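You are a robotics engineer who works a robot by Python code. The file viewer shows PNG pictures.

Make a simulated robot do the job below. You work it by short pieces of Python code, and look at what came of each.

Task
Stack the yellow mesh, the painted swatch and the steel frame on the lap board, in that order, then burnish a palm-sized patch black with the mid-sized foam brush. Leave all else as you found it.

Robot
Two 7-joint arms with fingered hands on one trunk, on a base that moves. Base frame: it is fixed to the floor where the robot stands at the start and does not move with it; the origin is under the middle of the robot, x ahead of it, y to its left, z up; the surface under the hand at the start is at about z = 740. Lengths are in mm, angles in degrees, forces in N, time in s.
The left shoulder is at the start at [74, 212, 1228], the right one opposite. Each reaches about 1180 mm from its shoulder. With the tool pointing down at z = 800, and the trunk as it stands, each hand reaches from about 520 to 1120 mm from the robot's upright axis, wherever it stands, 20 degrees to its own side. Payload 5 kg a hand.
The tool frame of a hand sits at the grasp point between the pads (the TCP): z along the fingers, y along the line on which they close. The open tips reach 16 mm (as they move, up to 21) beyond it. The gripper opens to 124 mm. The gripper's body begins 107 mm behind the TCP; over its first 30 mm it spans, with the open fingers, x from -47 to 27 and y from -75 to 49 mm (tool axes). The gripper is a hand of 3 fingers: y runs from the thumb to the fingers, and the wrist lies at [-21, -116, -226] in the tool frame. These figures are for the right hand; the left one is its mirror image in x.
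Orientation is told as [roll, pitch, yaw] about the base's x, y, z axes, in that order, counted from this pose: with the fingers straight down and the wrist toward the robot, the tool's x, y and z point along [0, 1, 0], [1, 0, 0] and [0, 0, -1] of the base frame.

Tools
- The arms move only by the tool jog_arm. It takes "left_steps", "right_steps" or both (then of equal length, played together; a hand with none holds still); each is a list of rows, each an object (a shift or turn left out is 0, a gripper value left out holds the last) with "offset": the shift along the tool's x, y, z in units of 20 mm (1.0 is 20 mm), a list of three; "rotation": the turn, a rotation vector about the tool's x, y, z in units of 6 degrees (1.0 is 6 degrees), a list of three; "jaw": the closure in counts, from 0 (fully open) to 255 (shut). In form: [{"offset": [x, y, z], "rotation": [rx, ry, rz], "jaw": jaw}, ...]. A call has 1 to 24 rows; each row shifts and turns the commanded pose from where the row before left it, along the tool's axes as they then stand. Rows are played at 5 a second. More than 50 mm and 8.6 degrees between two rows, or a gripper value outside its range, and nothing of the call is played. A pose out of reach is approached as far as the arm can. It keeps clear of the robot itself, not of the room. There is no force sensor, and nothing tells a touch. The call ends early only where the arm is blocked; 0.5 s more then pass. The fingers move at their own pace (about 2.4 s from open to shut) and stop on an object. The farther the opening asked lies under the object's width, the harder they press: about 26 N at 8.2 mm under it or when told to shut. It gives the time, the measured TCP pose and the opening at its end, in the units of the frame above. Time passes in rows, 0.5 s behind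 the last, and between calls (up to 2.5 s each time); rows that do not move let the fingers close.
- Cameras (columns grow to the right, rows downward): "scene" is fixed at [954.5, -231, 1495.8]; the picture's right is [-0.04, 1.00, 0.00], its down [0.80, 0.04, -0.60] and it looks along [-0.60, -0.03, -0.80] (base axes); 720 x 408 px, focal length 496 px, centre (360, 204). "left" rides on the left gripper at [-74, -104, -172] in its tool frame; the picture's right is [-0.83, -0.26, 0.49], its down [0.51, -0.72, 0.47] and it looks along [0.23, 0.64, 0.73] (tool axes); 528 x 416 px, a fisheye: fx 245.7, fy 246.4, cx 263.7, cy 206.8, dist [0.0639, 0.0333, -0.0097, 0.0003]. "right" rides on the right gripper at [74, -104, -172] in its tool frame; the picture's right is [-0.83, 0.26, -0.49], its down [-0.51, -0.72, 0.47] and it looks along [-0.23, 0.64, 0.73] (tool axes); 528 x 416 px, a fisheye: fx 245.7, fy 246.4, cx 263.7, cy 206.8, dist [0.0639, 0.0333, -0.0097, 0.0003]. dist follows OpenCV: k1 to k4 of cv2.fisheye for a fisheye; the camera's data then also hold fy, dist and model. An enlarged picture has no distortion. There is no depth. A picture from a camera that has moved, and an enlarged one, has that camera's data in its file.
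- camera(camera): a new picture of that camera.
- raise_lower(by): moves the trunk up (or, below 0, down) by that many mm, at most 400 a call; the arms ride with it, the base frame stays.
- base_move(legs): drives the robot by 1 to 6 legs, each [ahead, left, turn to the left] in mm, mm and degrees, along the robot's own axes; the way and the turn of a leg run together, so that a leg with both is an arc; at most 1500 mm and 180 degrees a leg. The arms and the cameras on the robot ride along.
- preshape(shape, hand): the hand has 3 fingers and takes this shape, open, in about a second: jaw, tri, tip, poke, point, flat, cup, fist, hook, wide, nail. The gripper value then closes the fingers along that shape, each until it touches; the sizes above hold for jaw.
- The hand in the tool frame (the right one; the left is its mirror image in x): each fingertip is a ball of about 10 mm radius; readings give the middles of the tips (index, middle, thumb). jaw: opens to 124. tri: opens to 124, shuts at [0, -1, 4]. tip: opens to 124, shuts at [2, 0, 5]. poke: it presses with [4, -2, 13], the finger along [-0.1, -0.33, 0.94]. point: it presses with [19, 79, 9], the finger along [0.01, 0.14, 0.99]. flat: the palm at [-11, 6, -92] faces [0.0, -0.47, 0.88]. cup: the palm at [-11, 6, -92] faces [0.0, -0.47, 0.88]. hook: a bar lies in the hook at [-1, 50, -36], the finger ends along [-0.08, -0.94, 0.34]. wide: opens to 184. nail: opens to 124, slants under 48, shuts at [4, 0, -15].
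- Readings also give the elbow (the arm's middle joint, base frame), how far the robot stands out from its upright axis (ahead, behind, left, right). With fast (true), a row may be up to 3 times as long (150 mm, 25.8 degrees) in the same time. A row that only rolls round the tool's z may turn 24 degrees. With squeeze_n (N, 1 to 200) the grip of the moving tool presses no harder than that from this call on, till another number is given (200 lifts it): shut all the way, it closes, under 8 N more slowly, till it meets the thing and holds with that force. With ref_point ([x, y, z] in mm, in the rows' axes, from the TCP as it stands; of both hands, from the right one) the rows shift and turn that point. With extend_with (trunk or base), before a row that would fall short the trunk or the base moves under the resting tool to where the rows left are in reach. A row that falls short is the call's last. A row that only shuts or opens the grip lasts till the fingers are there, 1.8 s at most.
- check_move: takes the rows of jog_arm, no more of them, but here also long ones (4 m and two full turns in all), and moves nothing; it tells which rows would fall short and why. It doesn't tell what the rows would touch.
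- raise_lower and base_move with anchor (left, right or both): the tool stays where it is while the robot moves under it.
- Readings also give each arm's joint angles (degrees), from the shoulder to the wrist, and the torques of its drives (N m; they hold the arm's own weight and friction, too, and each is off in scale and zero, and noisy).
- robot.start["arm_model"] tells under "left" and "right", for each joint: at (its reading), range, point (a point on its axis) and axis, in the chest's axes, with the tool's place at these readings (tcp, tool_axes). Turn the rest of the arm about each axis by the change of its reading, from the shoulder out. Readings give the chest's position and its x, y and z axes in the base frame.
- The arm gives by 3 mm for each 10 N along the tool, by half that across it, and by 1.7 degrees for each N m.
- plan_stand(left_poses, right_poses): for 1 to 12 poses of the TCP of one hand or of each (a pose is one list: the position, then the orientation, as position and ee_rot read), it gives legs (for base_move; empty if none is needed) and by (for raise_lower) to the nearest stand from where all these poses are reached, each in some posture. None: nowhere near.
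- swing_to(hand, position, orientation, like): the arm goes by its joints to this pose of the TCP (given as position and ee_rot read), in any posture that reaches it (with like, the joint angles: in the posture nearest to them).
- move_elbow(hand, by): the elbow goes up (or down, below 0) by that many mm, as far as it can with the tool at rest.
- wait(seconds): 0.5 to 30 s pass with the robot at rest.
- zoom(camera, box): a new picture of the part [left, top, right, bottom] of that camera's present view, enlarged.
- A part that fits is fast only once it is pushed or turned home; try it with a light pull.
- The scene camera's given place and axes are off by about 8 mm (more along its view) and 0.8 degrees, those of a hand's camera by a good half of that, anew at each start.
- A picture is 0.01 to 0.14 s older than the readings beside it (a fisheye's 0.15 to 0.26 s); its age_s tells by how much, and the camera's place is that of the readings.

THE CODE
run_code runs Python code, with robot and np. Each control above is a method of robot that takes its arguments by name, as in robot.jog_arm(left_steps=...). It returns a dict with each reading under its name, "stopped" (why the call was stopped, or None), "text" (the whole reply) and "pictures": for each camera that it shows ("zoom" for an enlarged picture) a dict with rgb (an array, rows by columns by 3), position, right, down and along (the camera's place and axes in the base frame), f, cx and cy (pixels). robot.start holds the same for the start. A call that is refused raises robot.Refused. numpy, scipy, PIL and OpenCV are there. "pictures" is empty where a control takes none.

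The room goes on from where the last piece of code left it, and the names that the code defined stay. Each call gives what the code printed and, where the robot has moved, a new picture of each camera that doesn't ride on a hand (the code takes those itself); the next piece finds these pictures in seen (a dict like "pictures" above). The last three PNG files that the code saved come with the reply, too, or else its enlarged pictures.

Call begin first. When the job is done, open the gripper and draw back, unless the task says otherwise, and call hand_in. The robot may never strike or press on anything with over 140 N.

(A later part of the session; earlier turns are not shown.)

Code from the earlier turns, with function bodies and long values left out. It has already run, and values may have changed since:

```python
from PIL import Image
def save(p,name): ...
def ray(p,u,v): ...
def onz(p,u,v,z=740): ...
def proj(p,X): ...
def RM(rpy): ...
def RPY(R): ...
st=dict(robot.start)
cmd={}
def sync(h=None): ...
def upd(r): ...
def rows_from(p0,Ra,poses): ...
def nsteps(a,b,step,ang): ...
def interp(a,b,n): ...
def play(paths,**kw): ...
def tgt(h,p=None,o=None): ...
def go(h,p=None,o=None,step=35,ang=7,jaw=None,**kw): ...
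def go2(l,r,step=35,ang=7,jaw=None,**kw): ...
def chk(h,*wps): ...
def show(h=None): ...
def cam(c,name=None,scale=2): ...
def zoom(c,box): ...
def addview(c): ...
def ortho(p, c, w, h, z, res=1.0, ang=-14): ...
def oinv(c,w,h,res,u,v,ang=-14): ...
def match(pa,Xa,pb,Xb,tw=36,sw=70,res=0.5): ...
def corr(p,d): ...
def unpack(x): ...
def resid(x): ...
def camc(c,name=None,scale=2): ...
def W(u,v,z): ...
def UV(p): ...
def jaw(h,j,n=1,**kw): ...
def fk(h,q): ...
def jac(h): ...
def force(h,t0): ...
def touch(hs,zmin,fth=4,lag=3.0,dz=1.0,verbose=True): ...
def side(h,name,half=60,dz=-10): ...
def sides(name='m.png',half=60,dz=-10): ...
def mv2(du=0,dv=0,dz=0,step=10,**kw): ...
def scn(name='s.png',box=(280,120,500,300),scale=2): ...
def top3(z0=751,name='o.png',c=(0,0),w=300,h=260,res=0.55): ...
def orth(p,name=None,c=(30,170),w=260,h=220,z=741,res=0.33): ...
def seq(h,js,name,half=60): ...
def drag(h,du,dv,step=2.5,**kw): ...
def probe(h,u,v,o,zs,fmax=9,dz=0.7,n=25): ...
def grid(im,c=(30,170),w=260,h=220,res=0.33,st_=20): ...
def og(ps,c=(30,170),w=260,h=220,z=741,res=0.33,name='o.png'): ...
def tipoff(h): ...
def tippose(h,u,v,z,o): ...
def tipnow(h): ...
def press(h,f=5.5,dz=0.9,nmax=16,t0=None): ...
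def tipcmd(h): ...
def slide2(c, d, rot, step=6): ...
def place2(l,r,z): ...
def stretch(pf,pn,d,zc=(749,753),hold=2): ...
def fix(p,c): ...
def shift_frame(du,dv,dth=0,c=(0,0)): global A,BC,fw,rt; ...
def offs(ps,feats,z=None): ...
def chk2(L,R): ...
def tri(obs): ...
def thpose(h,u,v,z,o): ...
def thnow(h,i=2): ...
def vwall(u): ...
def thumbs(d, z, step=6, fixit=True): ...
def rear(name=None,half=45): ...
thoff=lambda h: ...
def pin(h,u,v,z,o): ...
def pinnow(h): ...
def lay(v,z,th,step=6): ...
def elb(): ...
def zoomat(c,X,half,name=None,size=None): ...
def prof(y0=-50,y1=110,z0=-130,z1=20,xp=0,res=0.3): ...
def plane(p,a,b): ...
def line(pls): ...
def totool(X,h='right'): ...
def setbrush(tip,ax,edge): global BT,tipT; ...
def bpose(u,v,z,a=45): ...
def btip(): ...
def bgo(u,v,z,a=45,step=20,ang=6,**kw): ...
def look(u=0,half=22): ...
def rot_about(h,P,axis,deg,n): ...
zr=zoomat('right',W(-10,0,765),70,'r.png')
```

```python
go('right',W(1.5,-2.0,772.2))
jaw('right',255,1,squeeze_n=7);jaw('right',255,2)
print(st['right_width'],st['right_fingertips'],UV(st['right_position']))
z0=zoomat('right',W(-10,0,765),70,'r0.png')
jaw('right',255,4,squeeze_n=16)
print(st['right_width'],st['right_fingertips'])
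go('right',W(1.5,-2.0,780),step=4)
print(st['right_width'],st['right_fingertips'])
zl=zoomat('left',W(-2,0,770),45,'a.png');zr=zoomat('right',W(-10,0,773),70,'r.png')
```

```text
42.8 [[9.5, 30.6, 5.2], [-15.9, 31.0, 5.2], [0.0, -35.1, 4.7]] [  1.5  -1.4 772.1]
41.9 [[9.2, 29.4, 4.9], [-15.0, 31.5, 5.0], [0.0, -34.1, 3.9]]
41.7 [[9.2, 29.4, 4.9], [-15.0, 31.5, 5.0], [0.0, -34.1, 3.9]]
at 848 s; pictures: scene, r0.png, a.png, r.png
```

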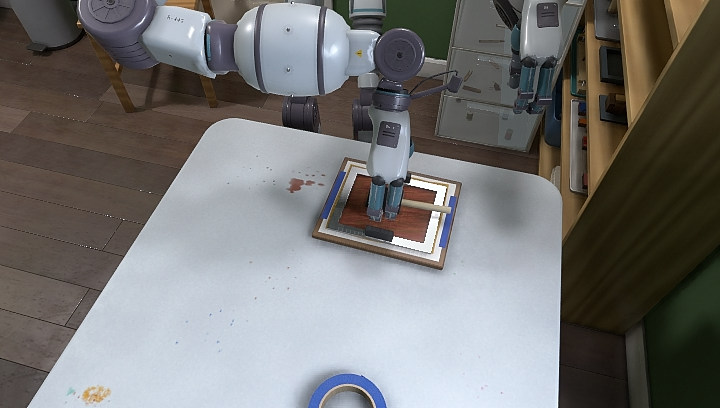

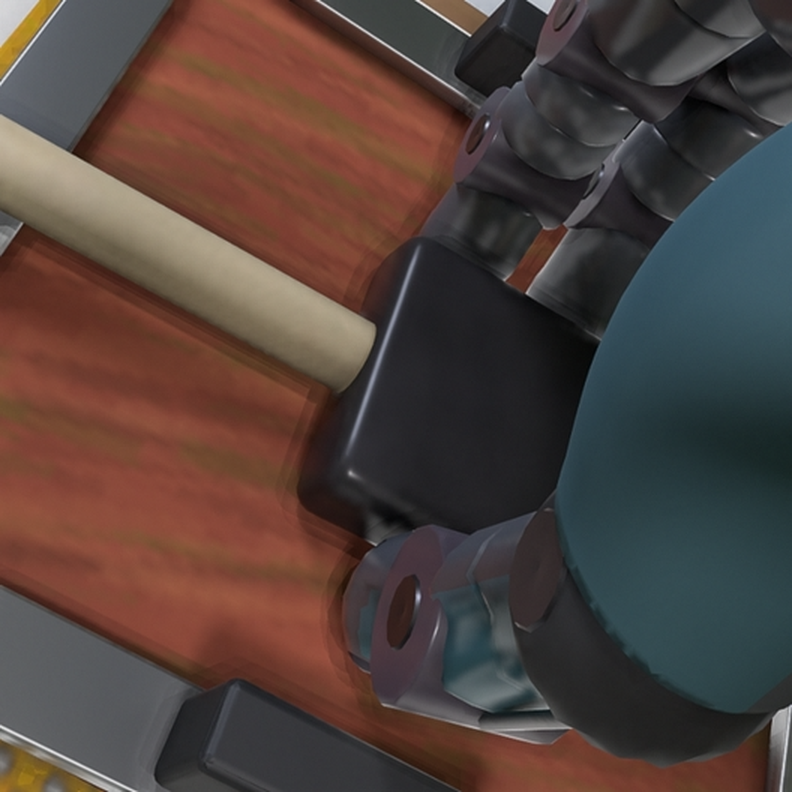

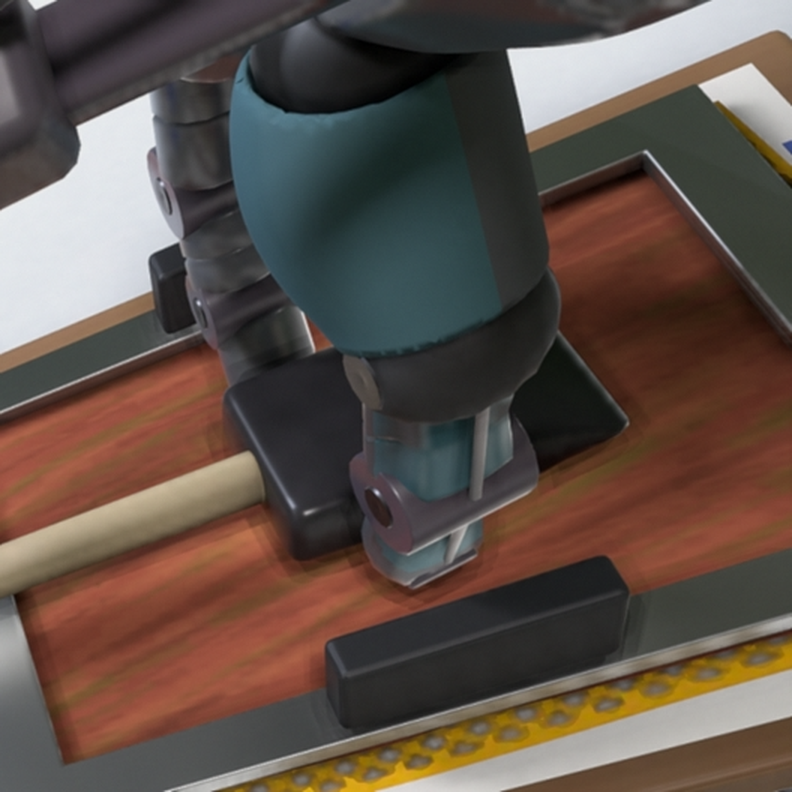

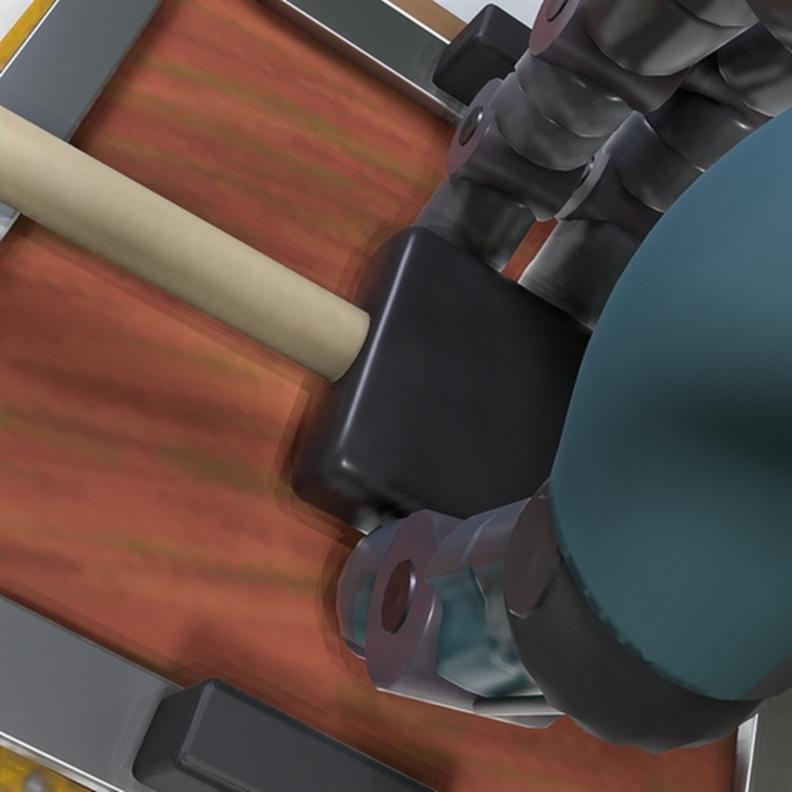

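```python
jaw('right',255,3,squeeze_n=22)
print(st['right_width'],st['right_fingertips'])
go('right',W(0,0,810),step=10)
go('right',W(-10,10,840),[-10,0,-11],step=15)
zl=zoomat('left',W(0,10,840),50,'a.png');zs=scn('s.png',(335,135,455,225),2);zr=zoomat('right',W(-20,10,835),110,'r.png')
print(st['right_width'])
```

```text
41.6 [[8.1, 30.5, 5.2], [-16.1, 31.5, 4.8], [0.0, -34.1, 3.9]]
41.6
at 851 s; pictures: scene, a.png, s.png, r.png
```

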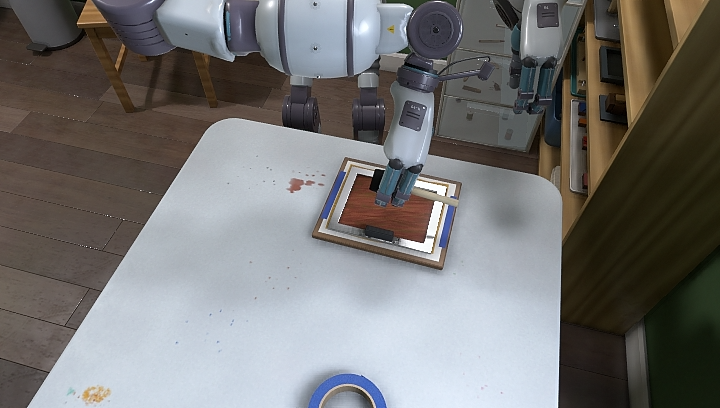

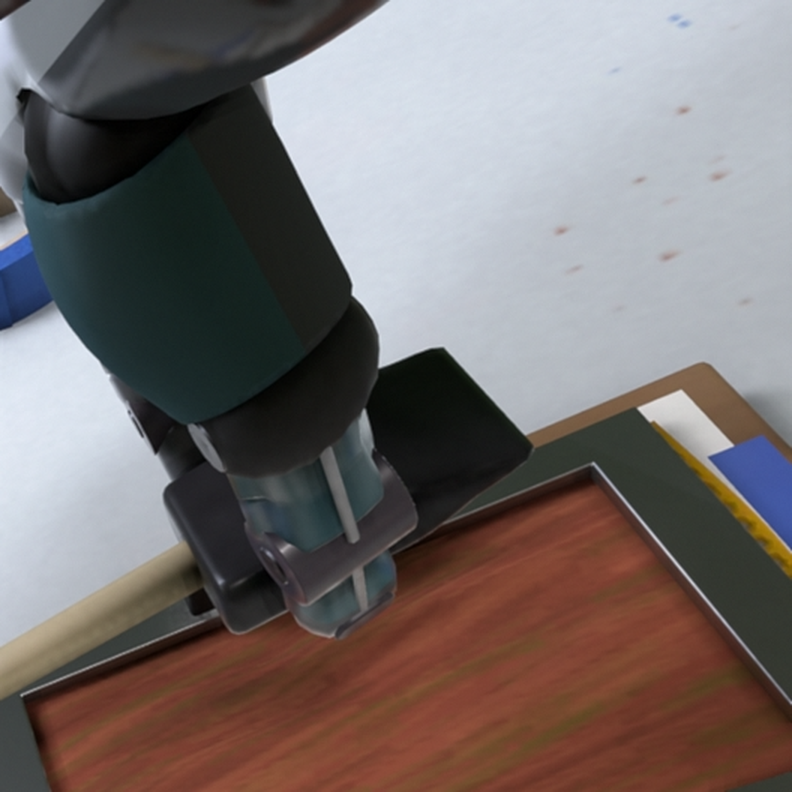

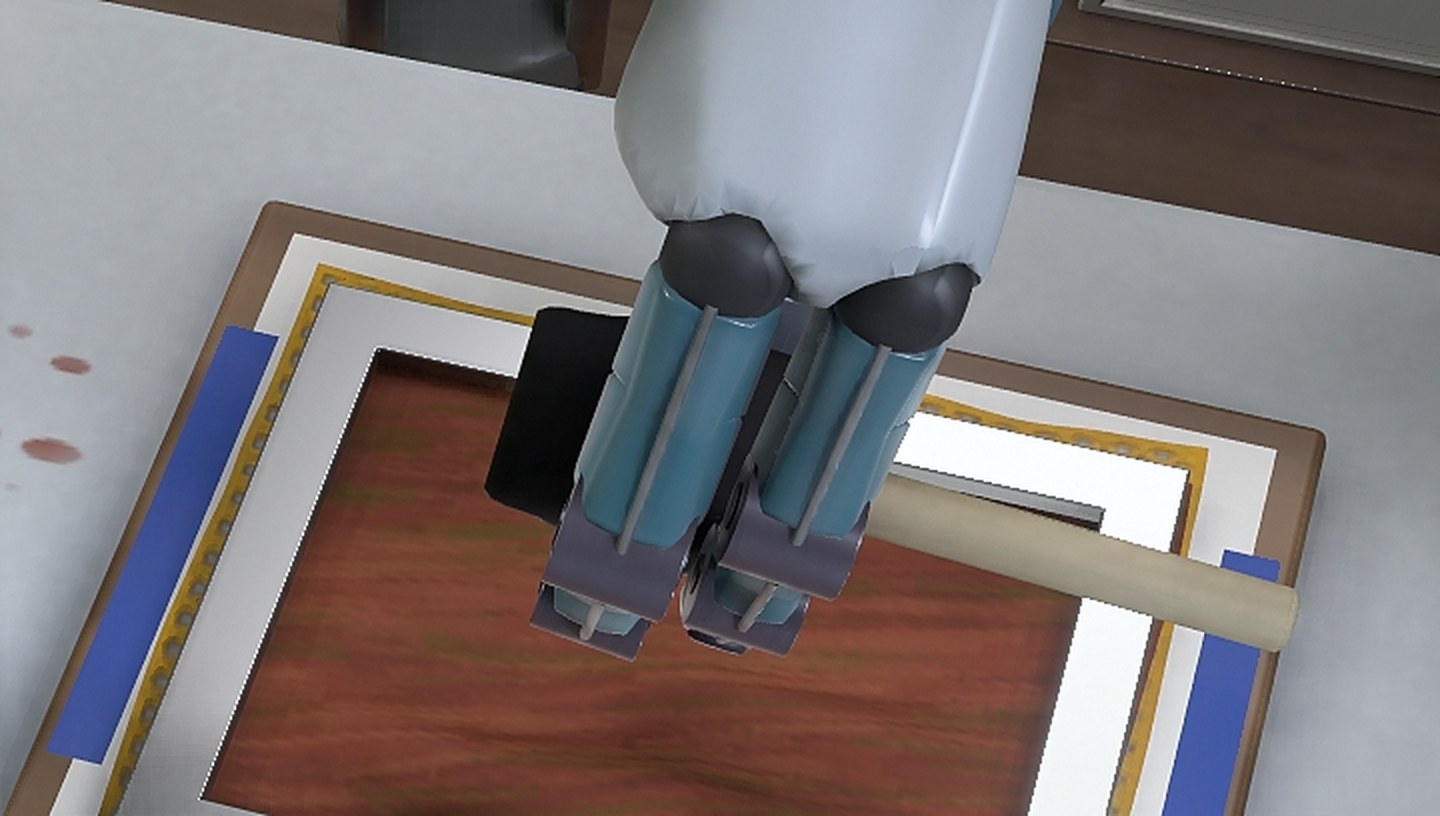

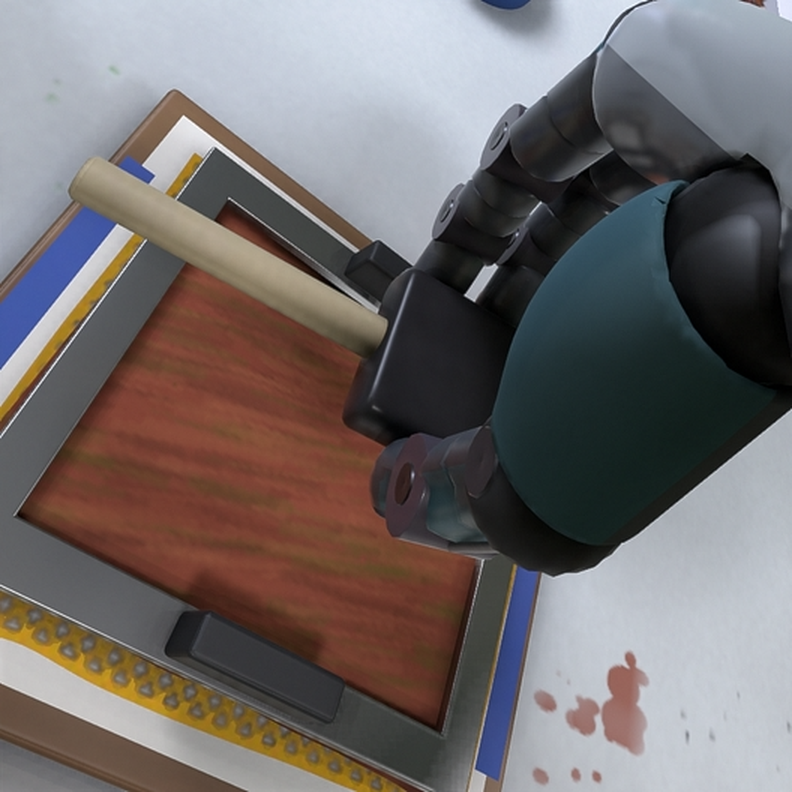

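```python
A,ra=tri([(zs,485/2,488/2),(zl,442/1.5,349/1.5)]);B,rb=tri([(zs,539/2,311/2),(zl,533/1.5,449/1.5)])
E,re_=tri([(zs,1290/2,620/2),(zr,83/1.5,178/1.5)])
for n,X,r in (('far',A,ra),('near',B,rb),('end',E,re_)): print(n,UV(X),totool(X),r)
tA,tB,tE=totool(A),totool(B),totool(E)
tp=(tA+tB)/2;bx=(tp-tE)/np.linalg.norm(tp-tE);by=(tA-tB)/np.linalg.norm(tA-tB)
print(tp,np.linalg.norm(tp-tE),np.linalg.norm(tA-tB),(bx*100),(by*100),bx@by)
setbrush(tp+bx,bx,by)
p,R=bpose(0,0,800,55);print(UV(p),RPY(R))
print(robot.check_move(right_steps=rows_from(*cmd['right'],[bpose(0,2,800,55),bpose(-50,-22,754,55),bpose(50,-22,754,55),bpose(50,22,754,55),bpose(-50,22,754,55),bpose(-50,-22,754,65),bpose(50,-22,754,65),bpose(50,22,754,65)]))['text'])
```

```text
far [ 30.3  36.1 836.4] [-40.6  22.9   9.6] [1.3, 1.3]
near [ 32.6 -10.  835.9] [-40.8 -23.2  10.1] [1.3, 1.3]
end [-119.3    7.9  814.9] [111.4   1.6   4.4] [2.7, 2.7]
[-40.7  -0.2   9.8] 152.25986253724457 46.17018938373489 [-99.9  -1.1   3.6] [  0.2 100.   -1.2] -0.014058339014791147
[-17.2  -0.2 839.2] [ 52.9  -0.2 -13.1]
every row is in reach
right fingertips at the last pose, as now bent (base frame): [[434.0, -248.0, 800.0], [433.0, -259.0, 779.0], [371.0, -238.0, 793.0]]
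at 851 s; pictures: scene
```

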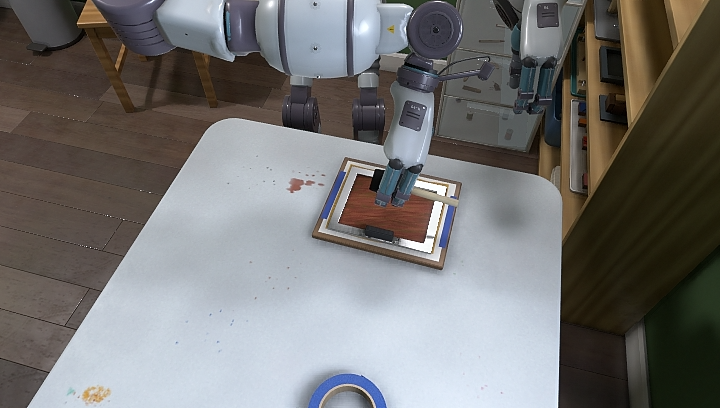

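```python
tipT=np.array([-44.,-0.5,9.5])
bgo(0,-2,800,55,step=15,ang=5);bgo(0,-2,770,55,step=10);bgo(0,-2,763,55,step=4)
t0=np.array(st['right_joint torques'])
ims=[]
for z in (761,759.5,758,756.5,755,753.5):
    bgo(0,-2,z,55)
    zl=look(half=26);ims.append(zl['rgb'])
    f=force('right',t0)
    print(z,btip(),f,st['right_width'],st['right_ee_rot'])
    if f[2]>4 or st['right_width']<39: break
while len(ims)<6: ims.append(ims[-1]*0)
Image.fromarray(np.vstack([np.hstack(ims[:3]),np.hstack(ims[3:])])).save('a.png')
```

```text
761 [ -0.3  -0.9 760.8] [ 1.3  1.8 -0.6] 41.6 [53.0, -0.2, -12.9]
759.5 [  0.   -2.8 758.5] [1.1 0.5 0.2] 41.6 [52.8, -0.2, -12.9]
758 [  1.3  -1.2 757.7] [ 0.3 -0.4  0.3] 41.6 [52.8, -0.2, -12.9]
756.5 [  0.8  -2.9 756.8] [ 1.2  0.7 -0.8] 41.6 [52.8, -0.2, -12.9]
755 [  0.7  -0.7 755.4] [ 0.1 -0.3  0.5] 41.6 [52.8, -0.2, -12.9]
753.5 [  0.   -1.  753.7] [0.9 0.1 1.2] 41.6 [52.9, -0.1, -12.9]
at 859 s; pictures: scene, a.png
```

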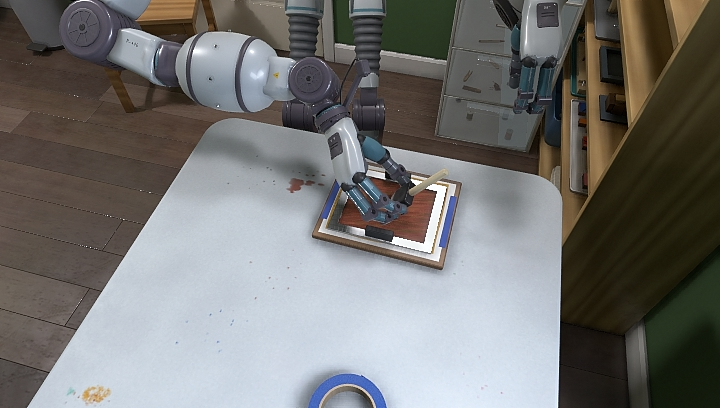

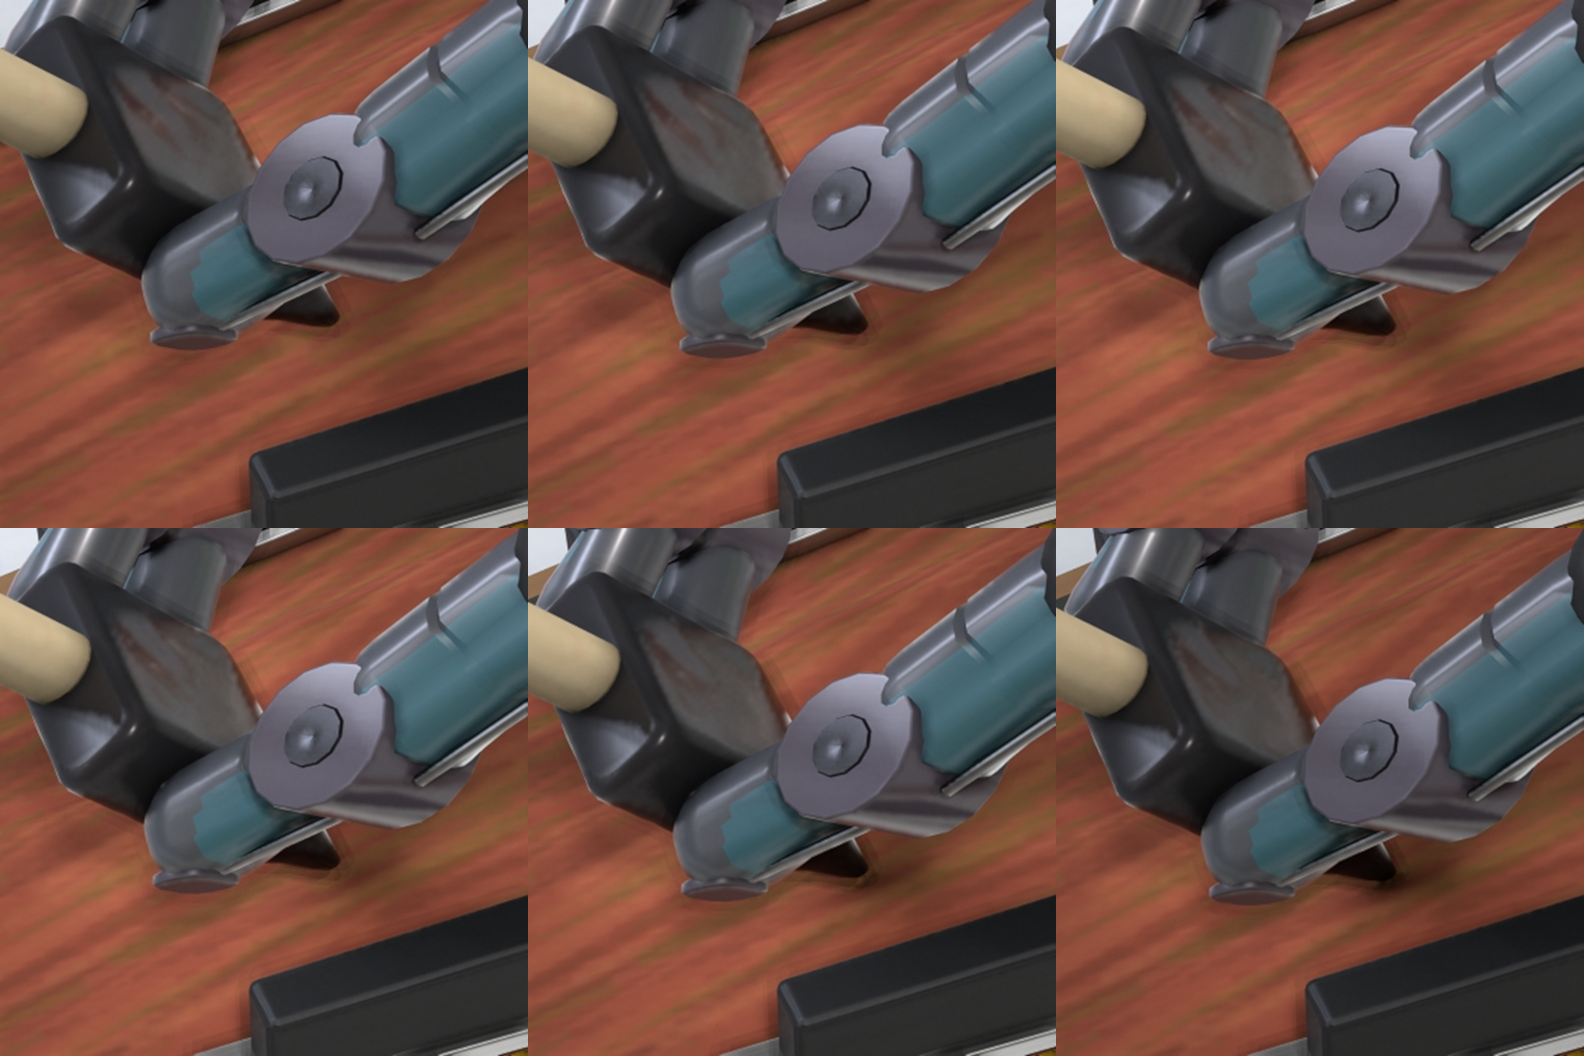

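```python
for z in (752.5,751.5):
    bgo(0,-2,z,55);f=force('right',t0);print(z,btip(),f,st['right_width'])
    if f[2]>3: break
zc=z
bgo(-20,-2,zc,55,step=5);print(btip(),force('right',t0),st['right_width'])
zl=zoomat('left',W(-10,0,765),45,'a.png');zr=zoomat('right',W(-15,0,765),90,'r.png')
```

```text
752.5 [  0.8  -0.8 752.2] [1.5 0.1 1.8] 41.6
751.5 [ -0.6  -0.4 752.9] [1.4 0.7 3.2] 41.6
[-19.2  -1.7 751.9] [-0.9 -2.4  1.8] 41.6
at 862 s; pictures: scene, a.png, r.png
```

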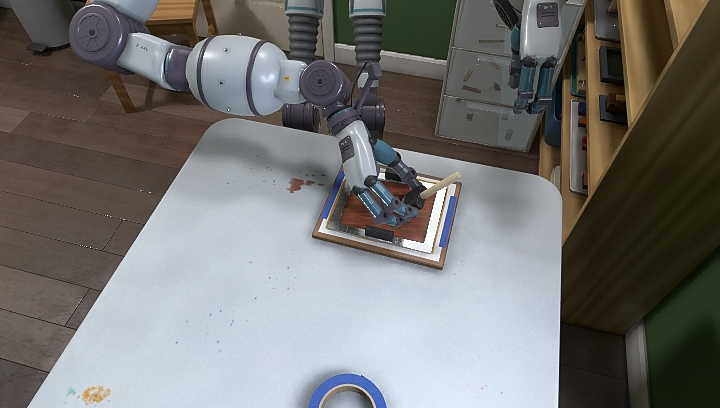

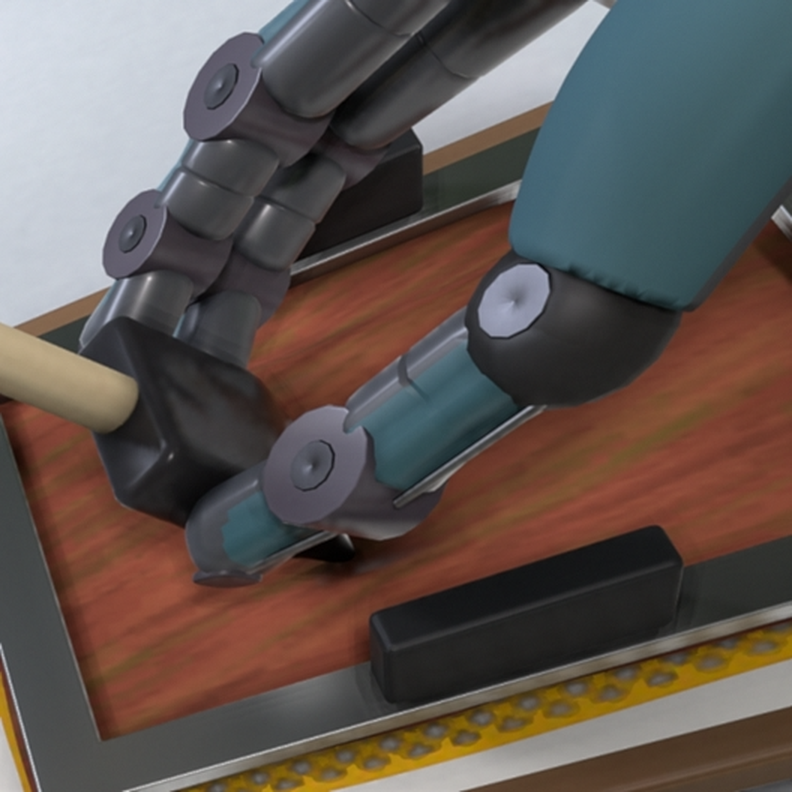

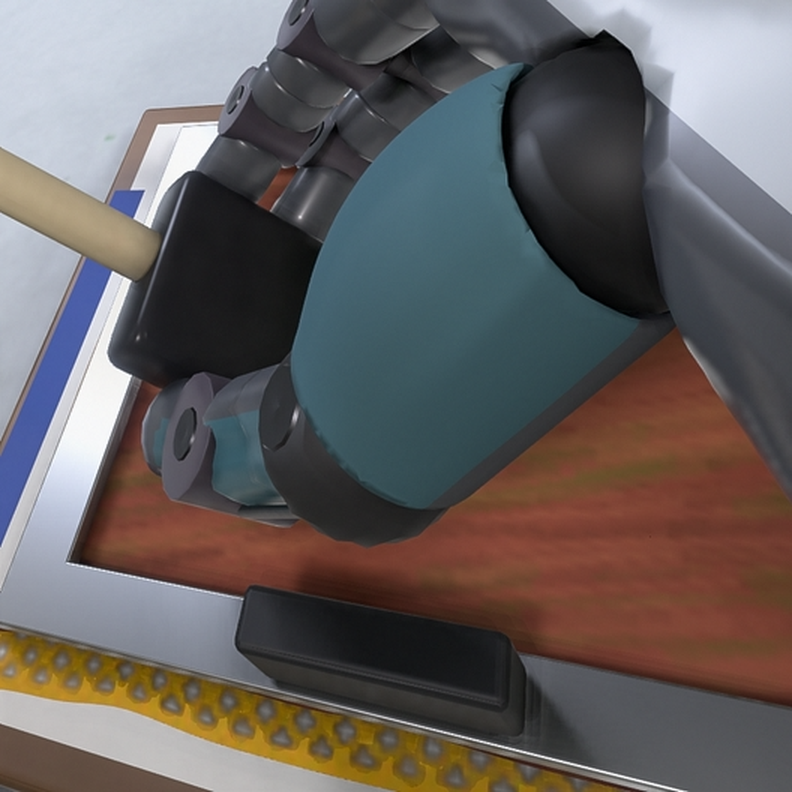

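```python
def inspect_(a=55,save=True):
    global zs,zl
    t=btip();bgo(t[0],t[1],775,a,step=8);bgo(t[0],t[1],810,a,step=20);bgo(175,0,830,a,step=35)
    zs=scn('s.png',(300,150,470,280),1.6);zl=zoomat('left',W(0,0,755),65,'a.png')
    og([zs,zl],c=(0,0),w=260,h=220,z=755,res=0.33)
print(robot.check_move(right_steps=rows_from(*cmd['right'],[bpose(0,2,810,55),bpose(175,0,830,55)]))['text'])
inspect_();show('right')
```

```text
every row is in reach
right fingertips at the last pose, as now bent (base frame): [[385.0, -356.0, 874.0], [383.0, -370.0, 854.0], [322.0, -347.0, 867.0]]
right pos [354.7, -357.0, 871.3] rot [52.9, -0.2, -12.9] cmd [ 353.8 -357.   870.8] [ 52.9  -0.2 -13.1] w 41.6 
   q [74.4, 52.7, -76.3, 130.0, 6.0, -48.0, 126.9] elb [50.7, -935.9, 1011.3] tips [[8.1, 30.5, 5.2], [-16.1, 31.5, 4.8], [-1.6, -34.1, 3.9]]
at 865 s; pictures: scene, s.png, a.png, o.png
```

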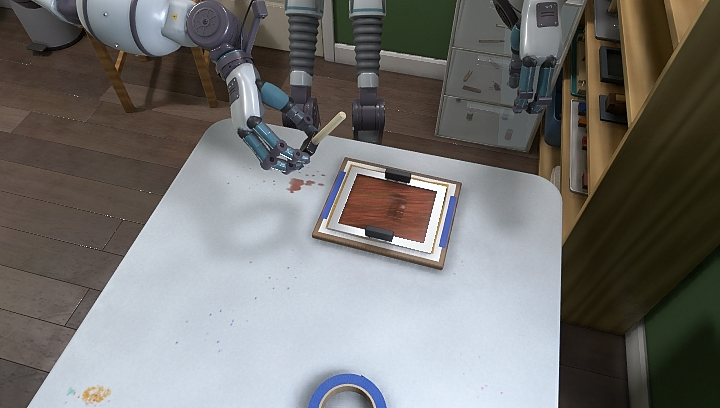

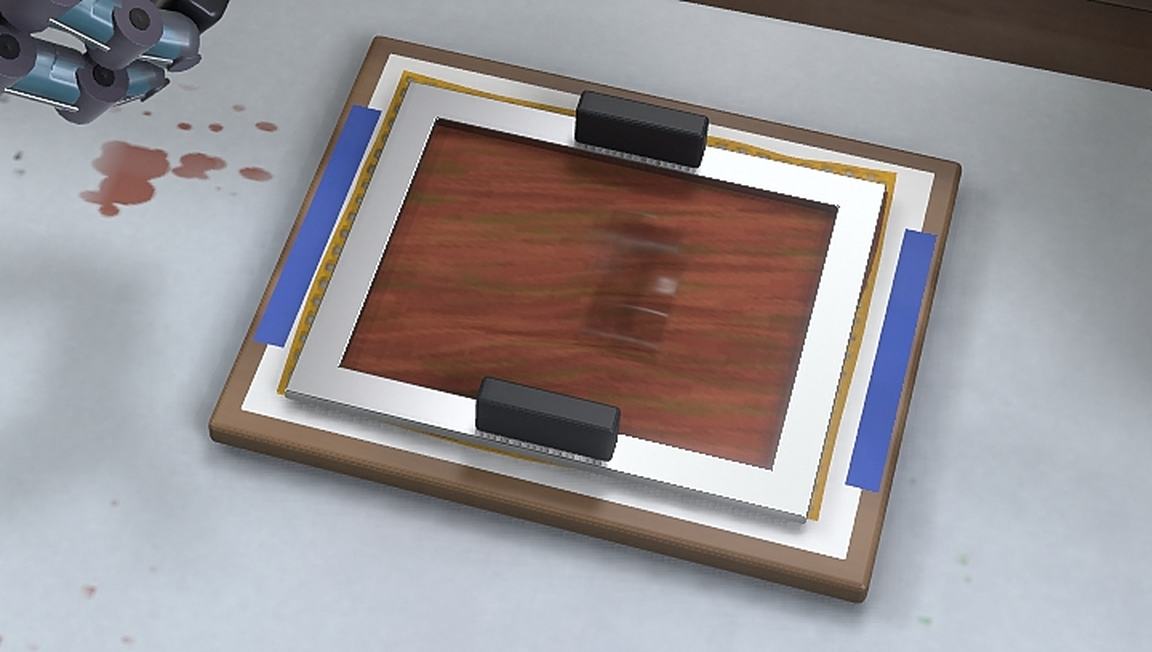

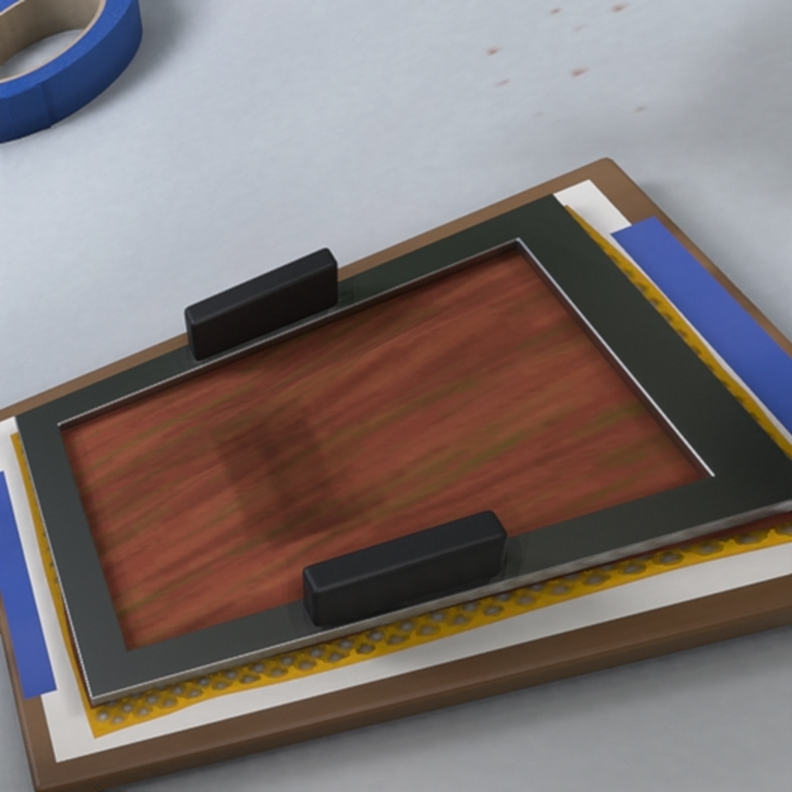

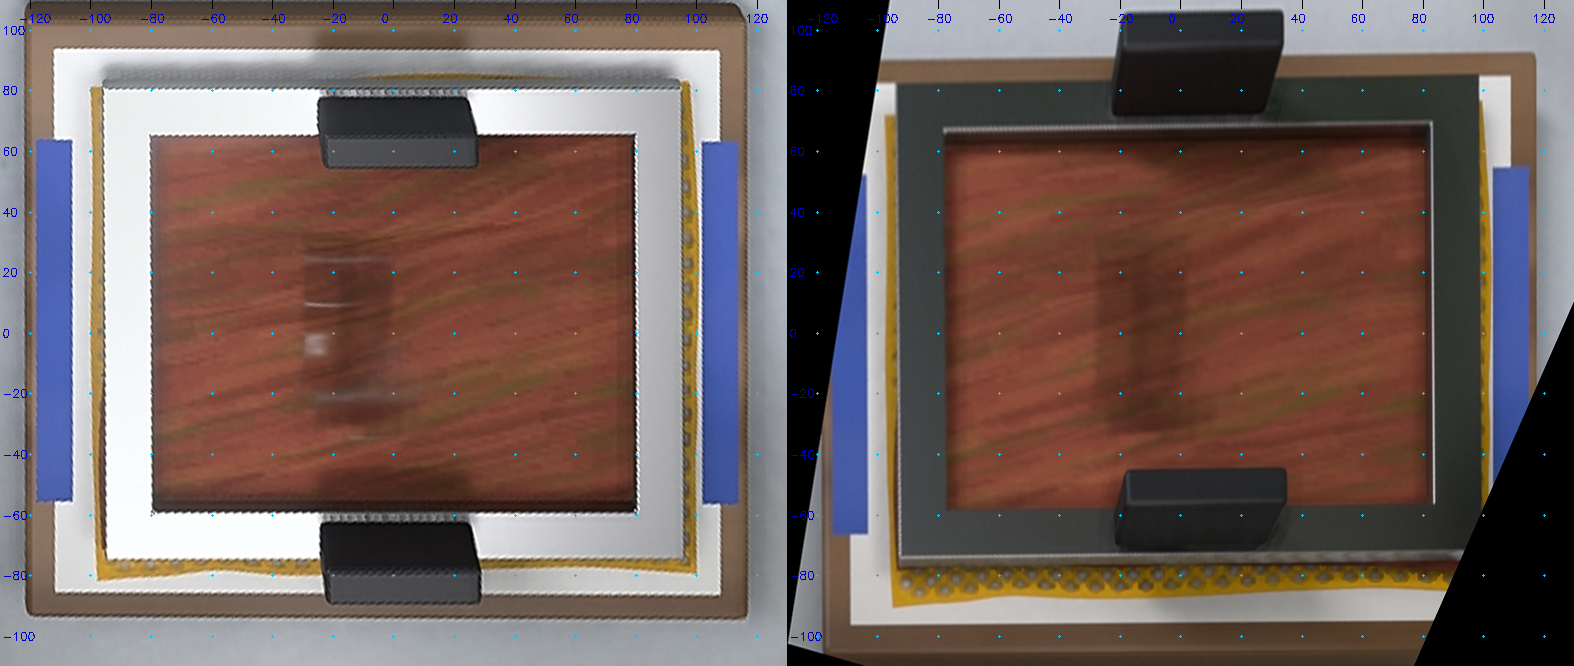

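```python
def bpath(wps,a=55,step=12):
    ps=[];cur=cmd['right']
    for w in wps:
        b=bpose(*w,a);ps+=interp(cur,b,nsteps(cur,b,step,6));cur=b
    return play({'right':ps})
def rub(v,n,z,u0=-40,u1=48,a=55,step=15):
    ok=bpath([(u,v,z) for _ in range(n) for u in (u0,u1)],a,step)
    print('lane',v,'tip',btip(),'w',st['right_width'],st['right_fingertips']);return ok and st['right_width']>39
def land(u,v,z,a=55):
    global t0
    bgo(u,v,810,a,step=35);bgo(u,v,764,a,step=15);bgo(u,v,760,a);t0=np.array(st['right_joint torques']);bgo(u,v,z,a,step=3)
    print('landed',btip(),force('right',t0))
land(48,-19,751.5)
ok=rub(-19,2,751.5);print(force('right',t0))
z1=zoomat('left',W(20,0,765),55,'a0.png')
if ok:
    bpath([(48,15,751.5)],step=8);print(btip(),force('right',t0))
    ok=rub(15,2,751.5)
inspect_()
```

```text
landed [ 47.  -17.5 752. ] [ 0.  -1.   3.4]
lane -19 tip [ 46.4 -18.  752. ] w 41.8 [[8.1, 30.5, 5.2], [-16.1, 31.5, 4.8], [-1.6, -34.1, 3.9]]
[-0.3 -0.3  3.6]
[ 48.9  14.6 750.7] [-3.2 -1.3  2.8]
lane 15 tip [ 47.2  16.8 750.8] w 41.8 [[8.1, 30.5, 5.2], [-16.1, 31.5, 4.8], [0.2, -34.9, 4.5]]
at 886 s; pictures: scene, s.png, a.png, o.png
```

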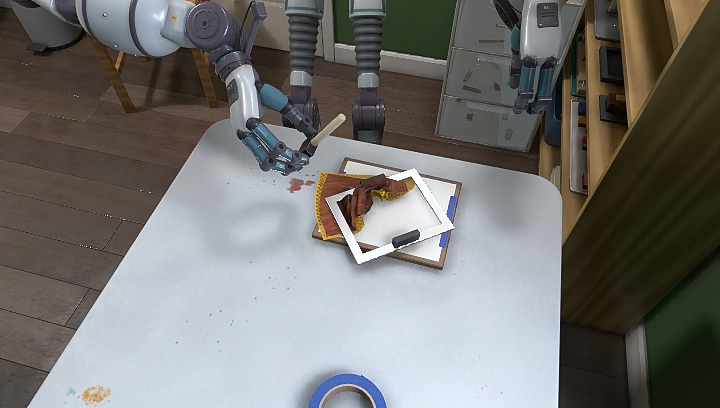

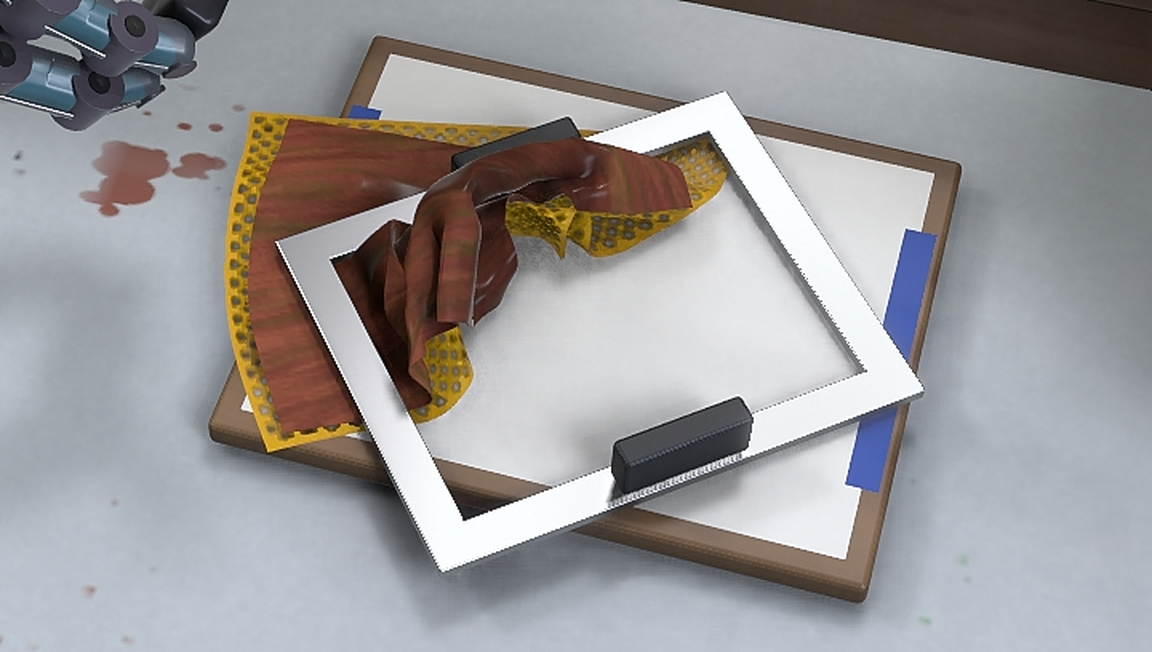

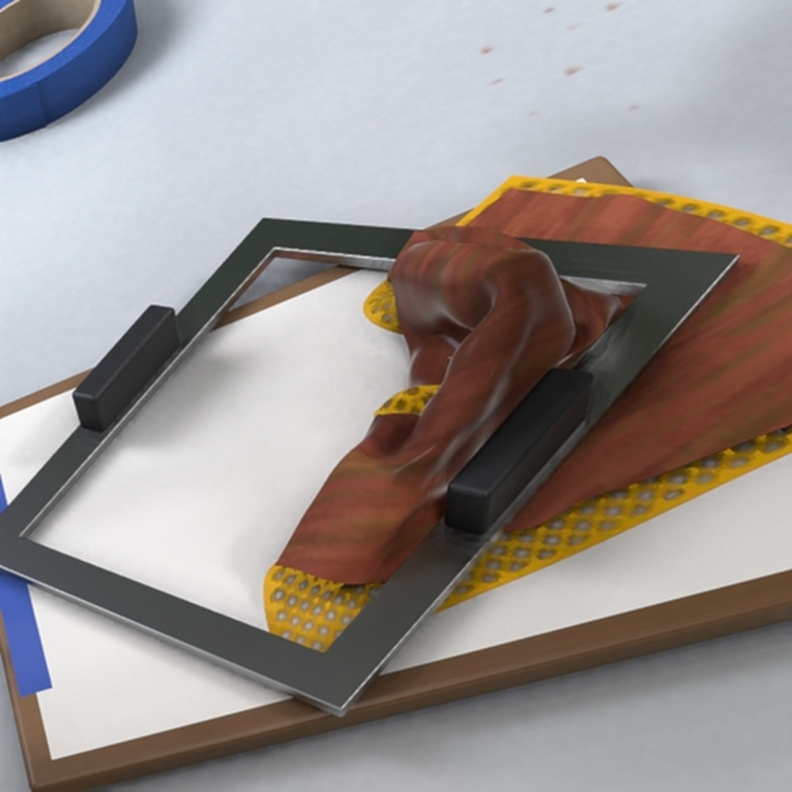

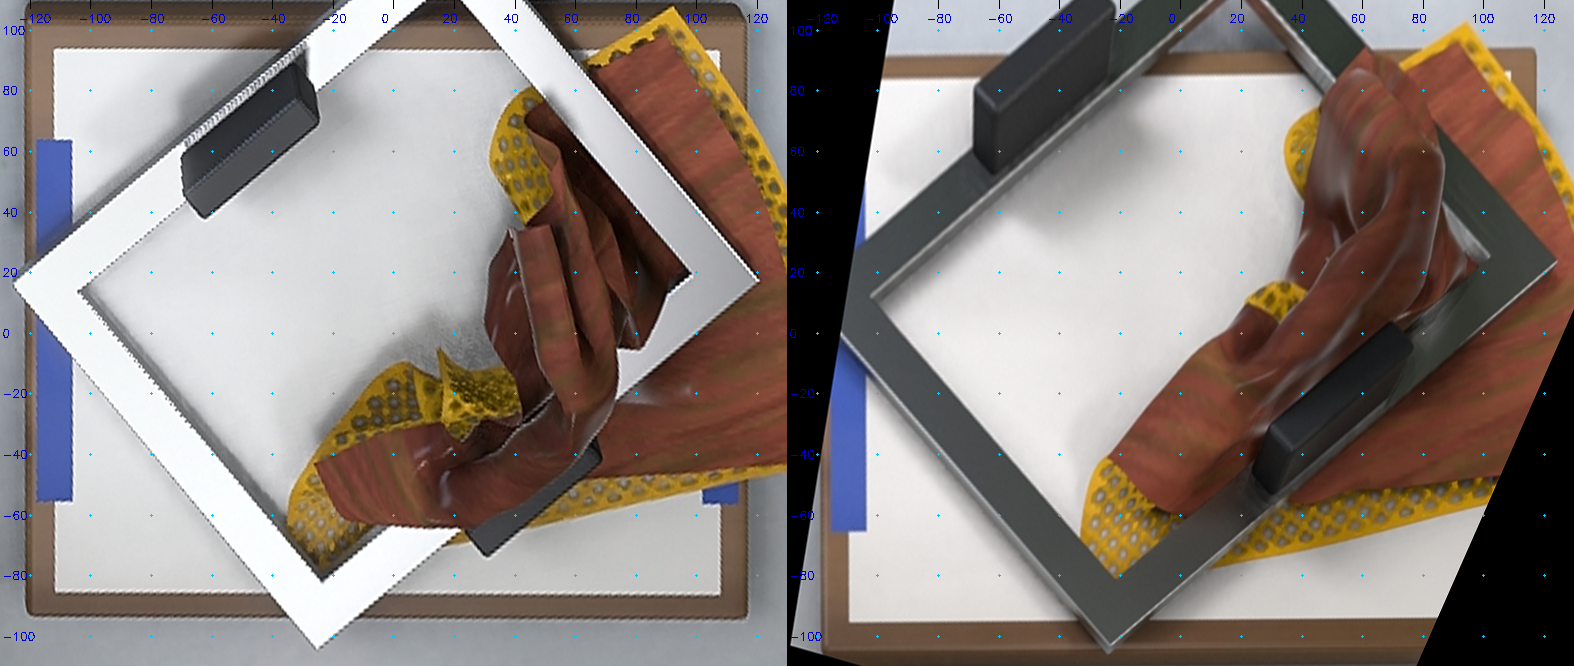

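View /tmp/a0.png

```text
The path /tmp/a0.png does not exist. Please provide a valid path.
```

```python
Image.fromarray(z1['rgb']).resize((792,792),Image.LANCZOS).save('a0.png')
zs=scn('s.png',(305,155,425,250),2);zl=zoomat('left',W(50,0,770),45,'a.png',2)
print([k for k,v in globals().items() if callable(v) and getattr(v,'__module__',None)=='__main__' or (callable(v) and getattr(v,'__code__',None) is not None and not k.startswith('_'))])
```

```text
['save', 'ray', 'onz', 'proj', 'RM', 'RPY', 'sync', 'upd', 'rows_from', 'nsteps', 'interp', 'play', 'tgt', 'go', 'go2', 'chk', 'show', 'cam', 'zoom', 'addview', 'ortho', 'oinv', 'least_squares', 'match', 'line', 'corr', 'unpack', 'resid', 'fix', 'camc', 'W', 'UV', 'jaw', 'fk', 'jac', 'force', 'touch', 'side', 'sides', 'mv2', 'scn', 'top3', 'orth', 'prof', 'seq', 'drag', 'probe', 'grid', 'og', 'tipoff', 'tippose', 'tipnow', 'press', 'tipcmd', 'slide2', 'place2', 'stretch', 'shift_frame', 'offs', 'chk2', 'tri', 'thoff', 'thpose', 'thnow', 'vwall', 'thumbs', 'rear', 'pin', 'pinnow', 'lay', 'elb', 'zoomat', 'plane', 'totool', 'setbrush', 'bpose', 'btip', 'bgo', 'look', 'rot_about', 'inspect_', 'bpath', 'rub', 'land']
at 886 s; pictures: a0.png, s.png, a.png
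```

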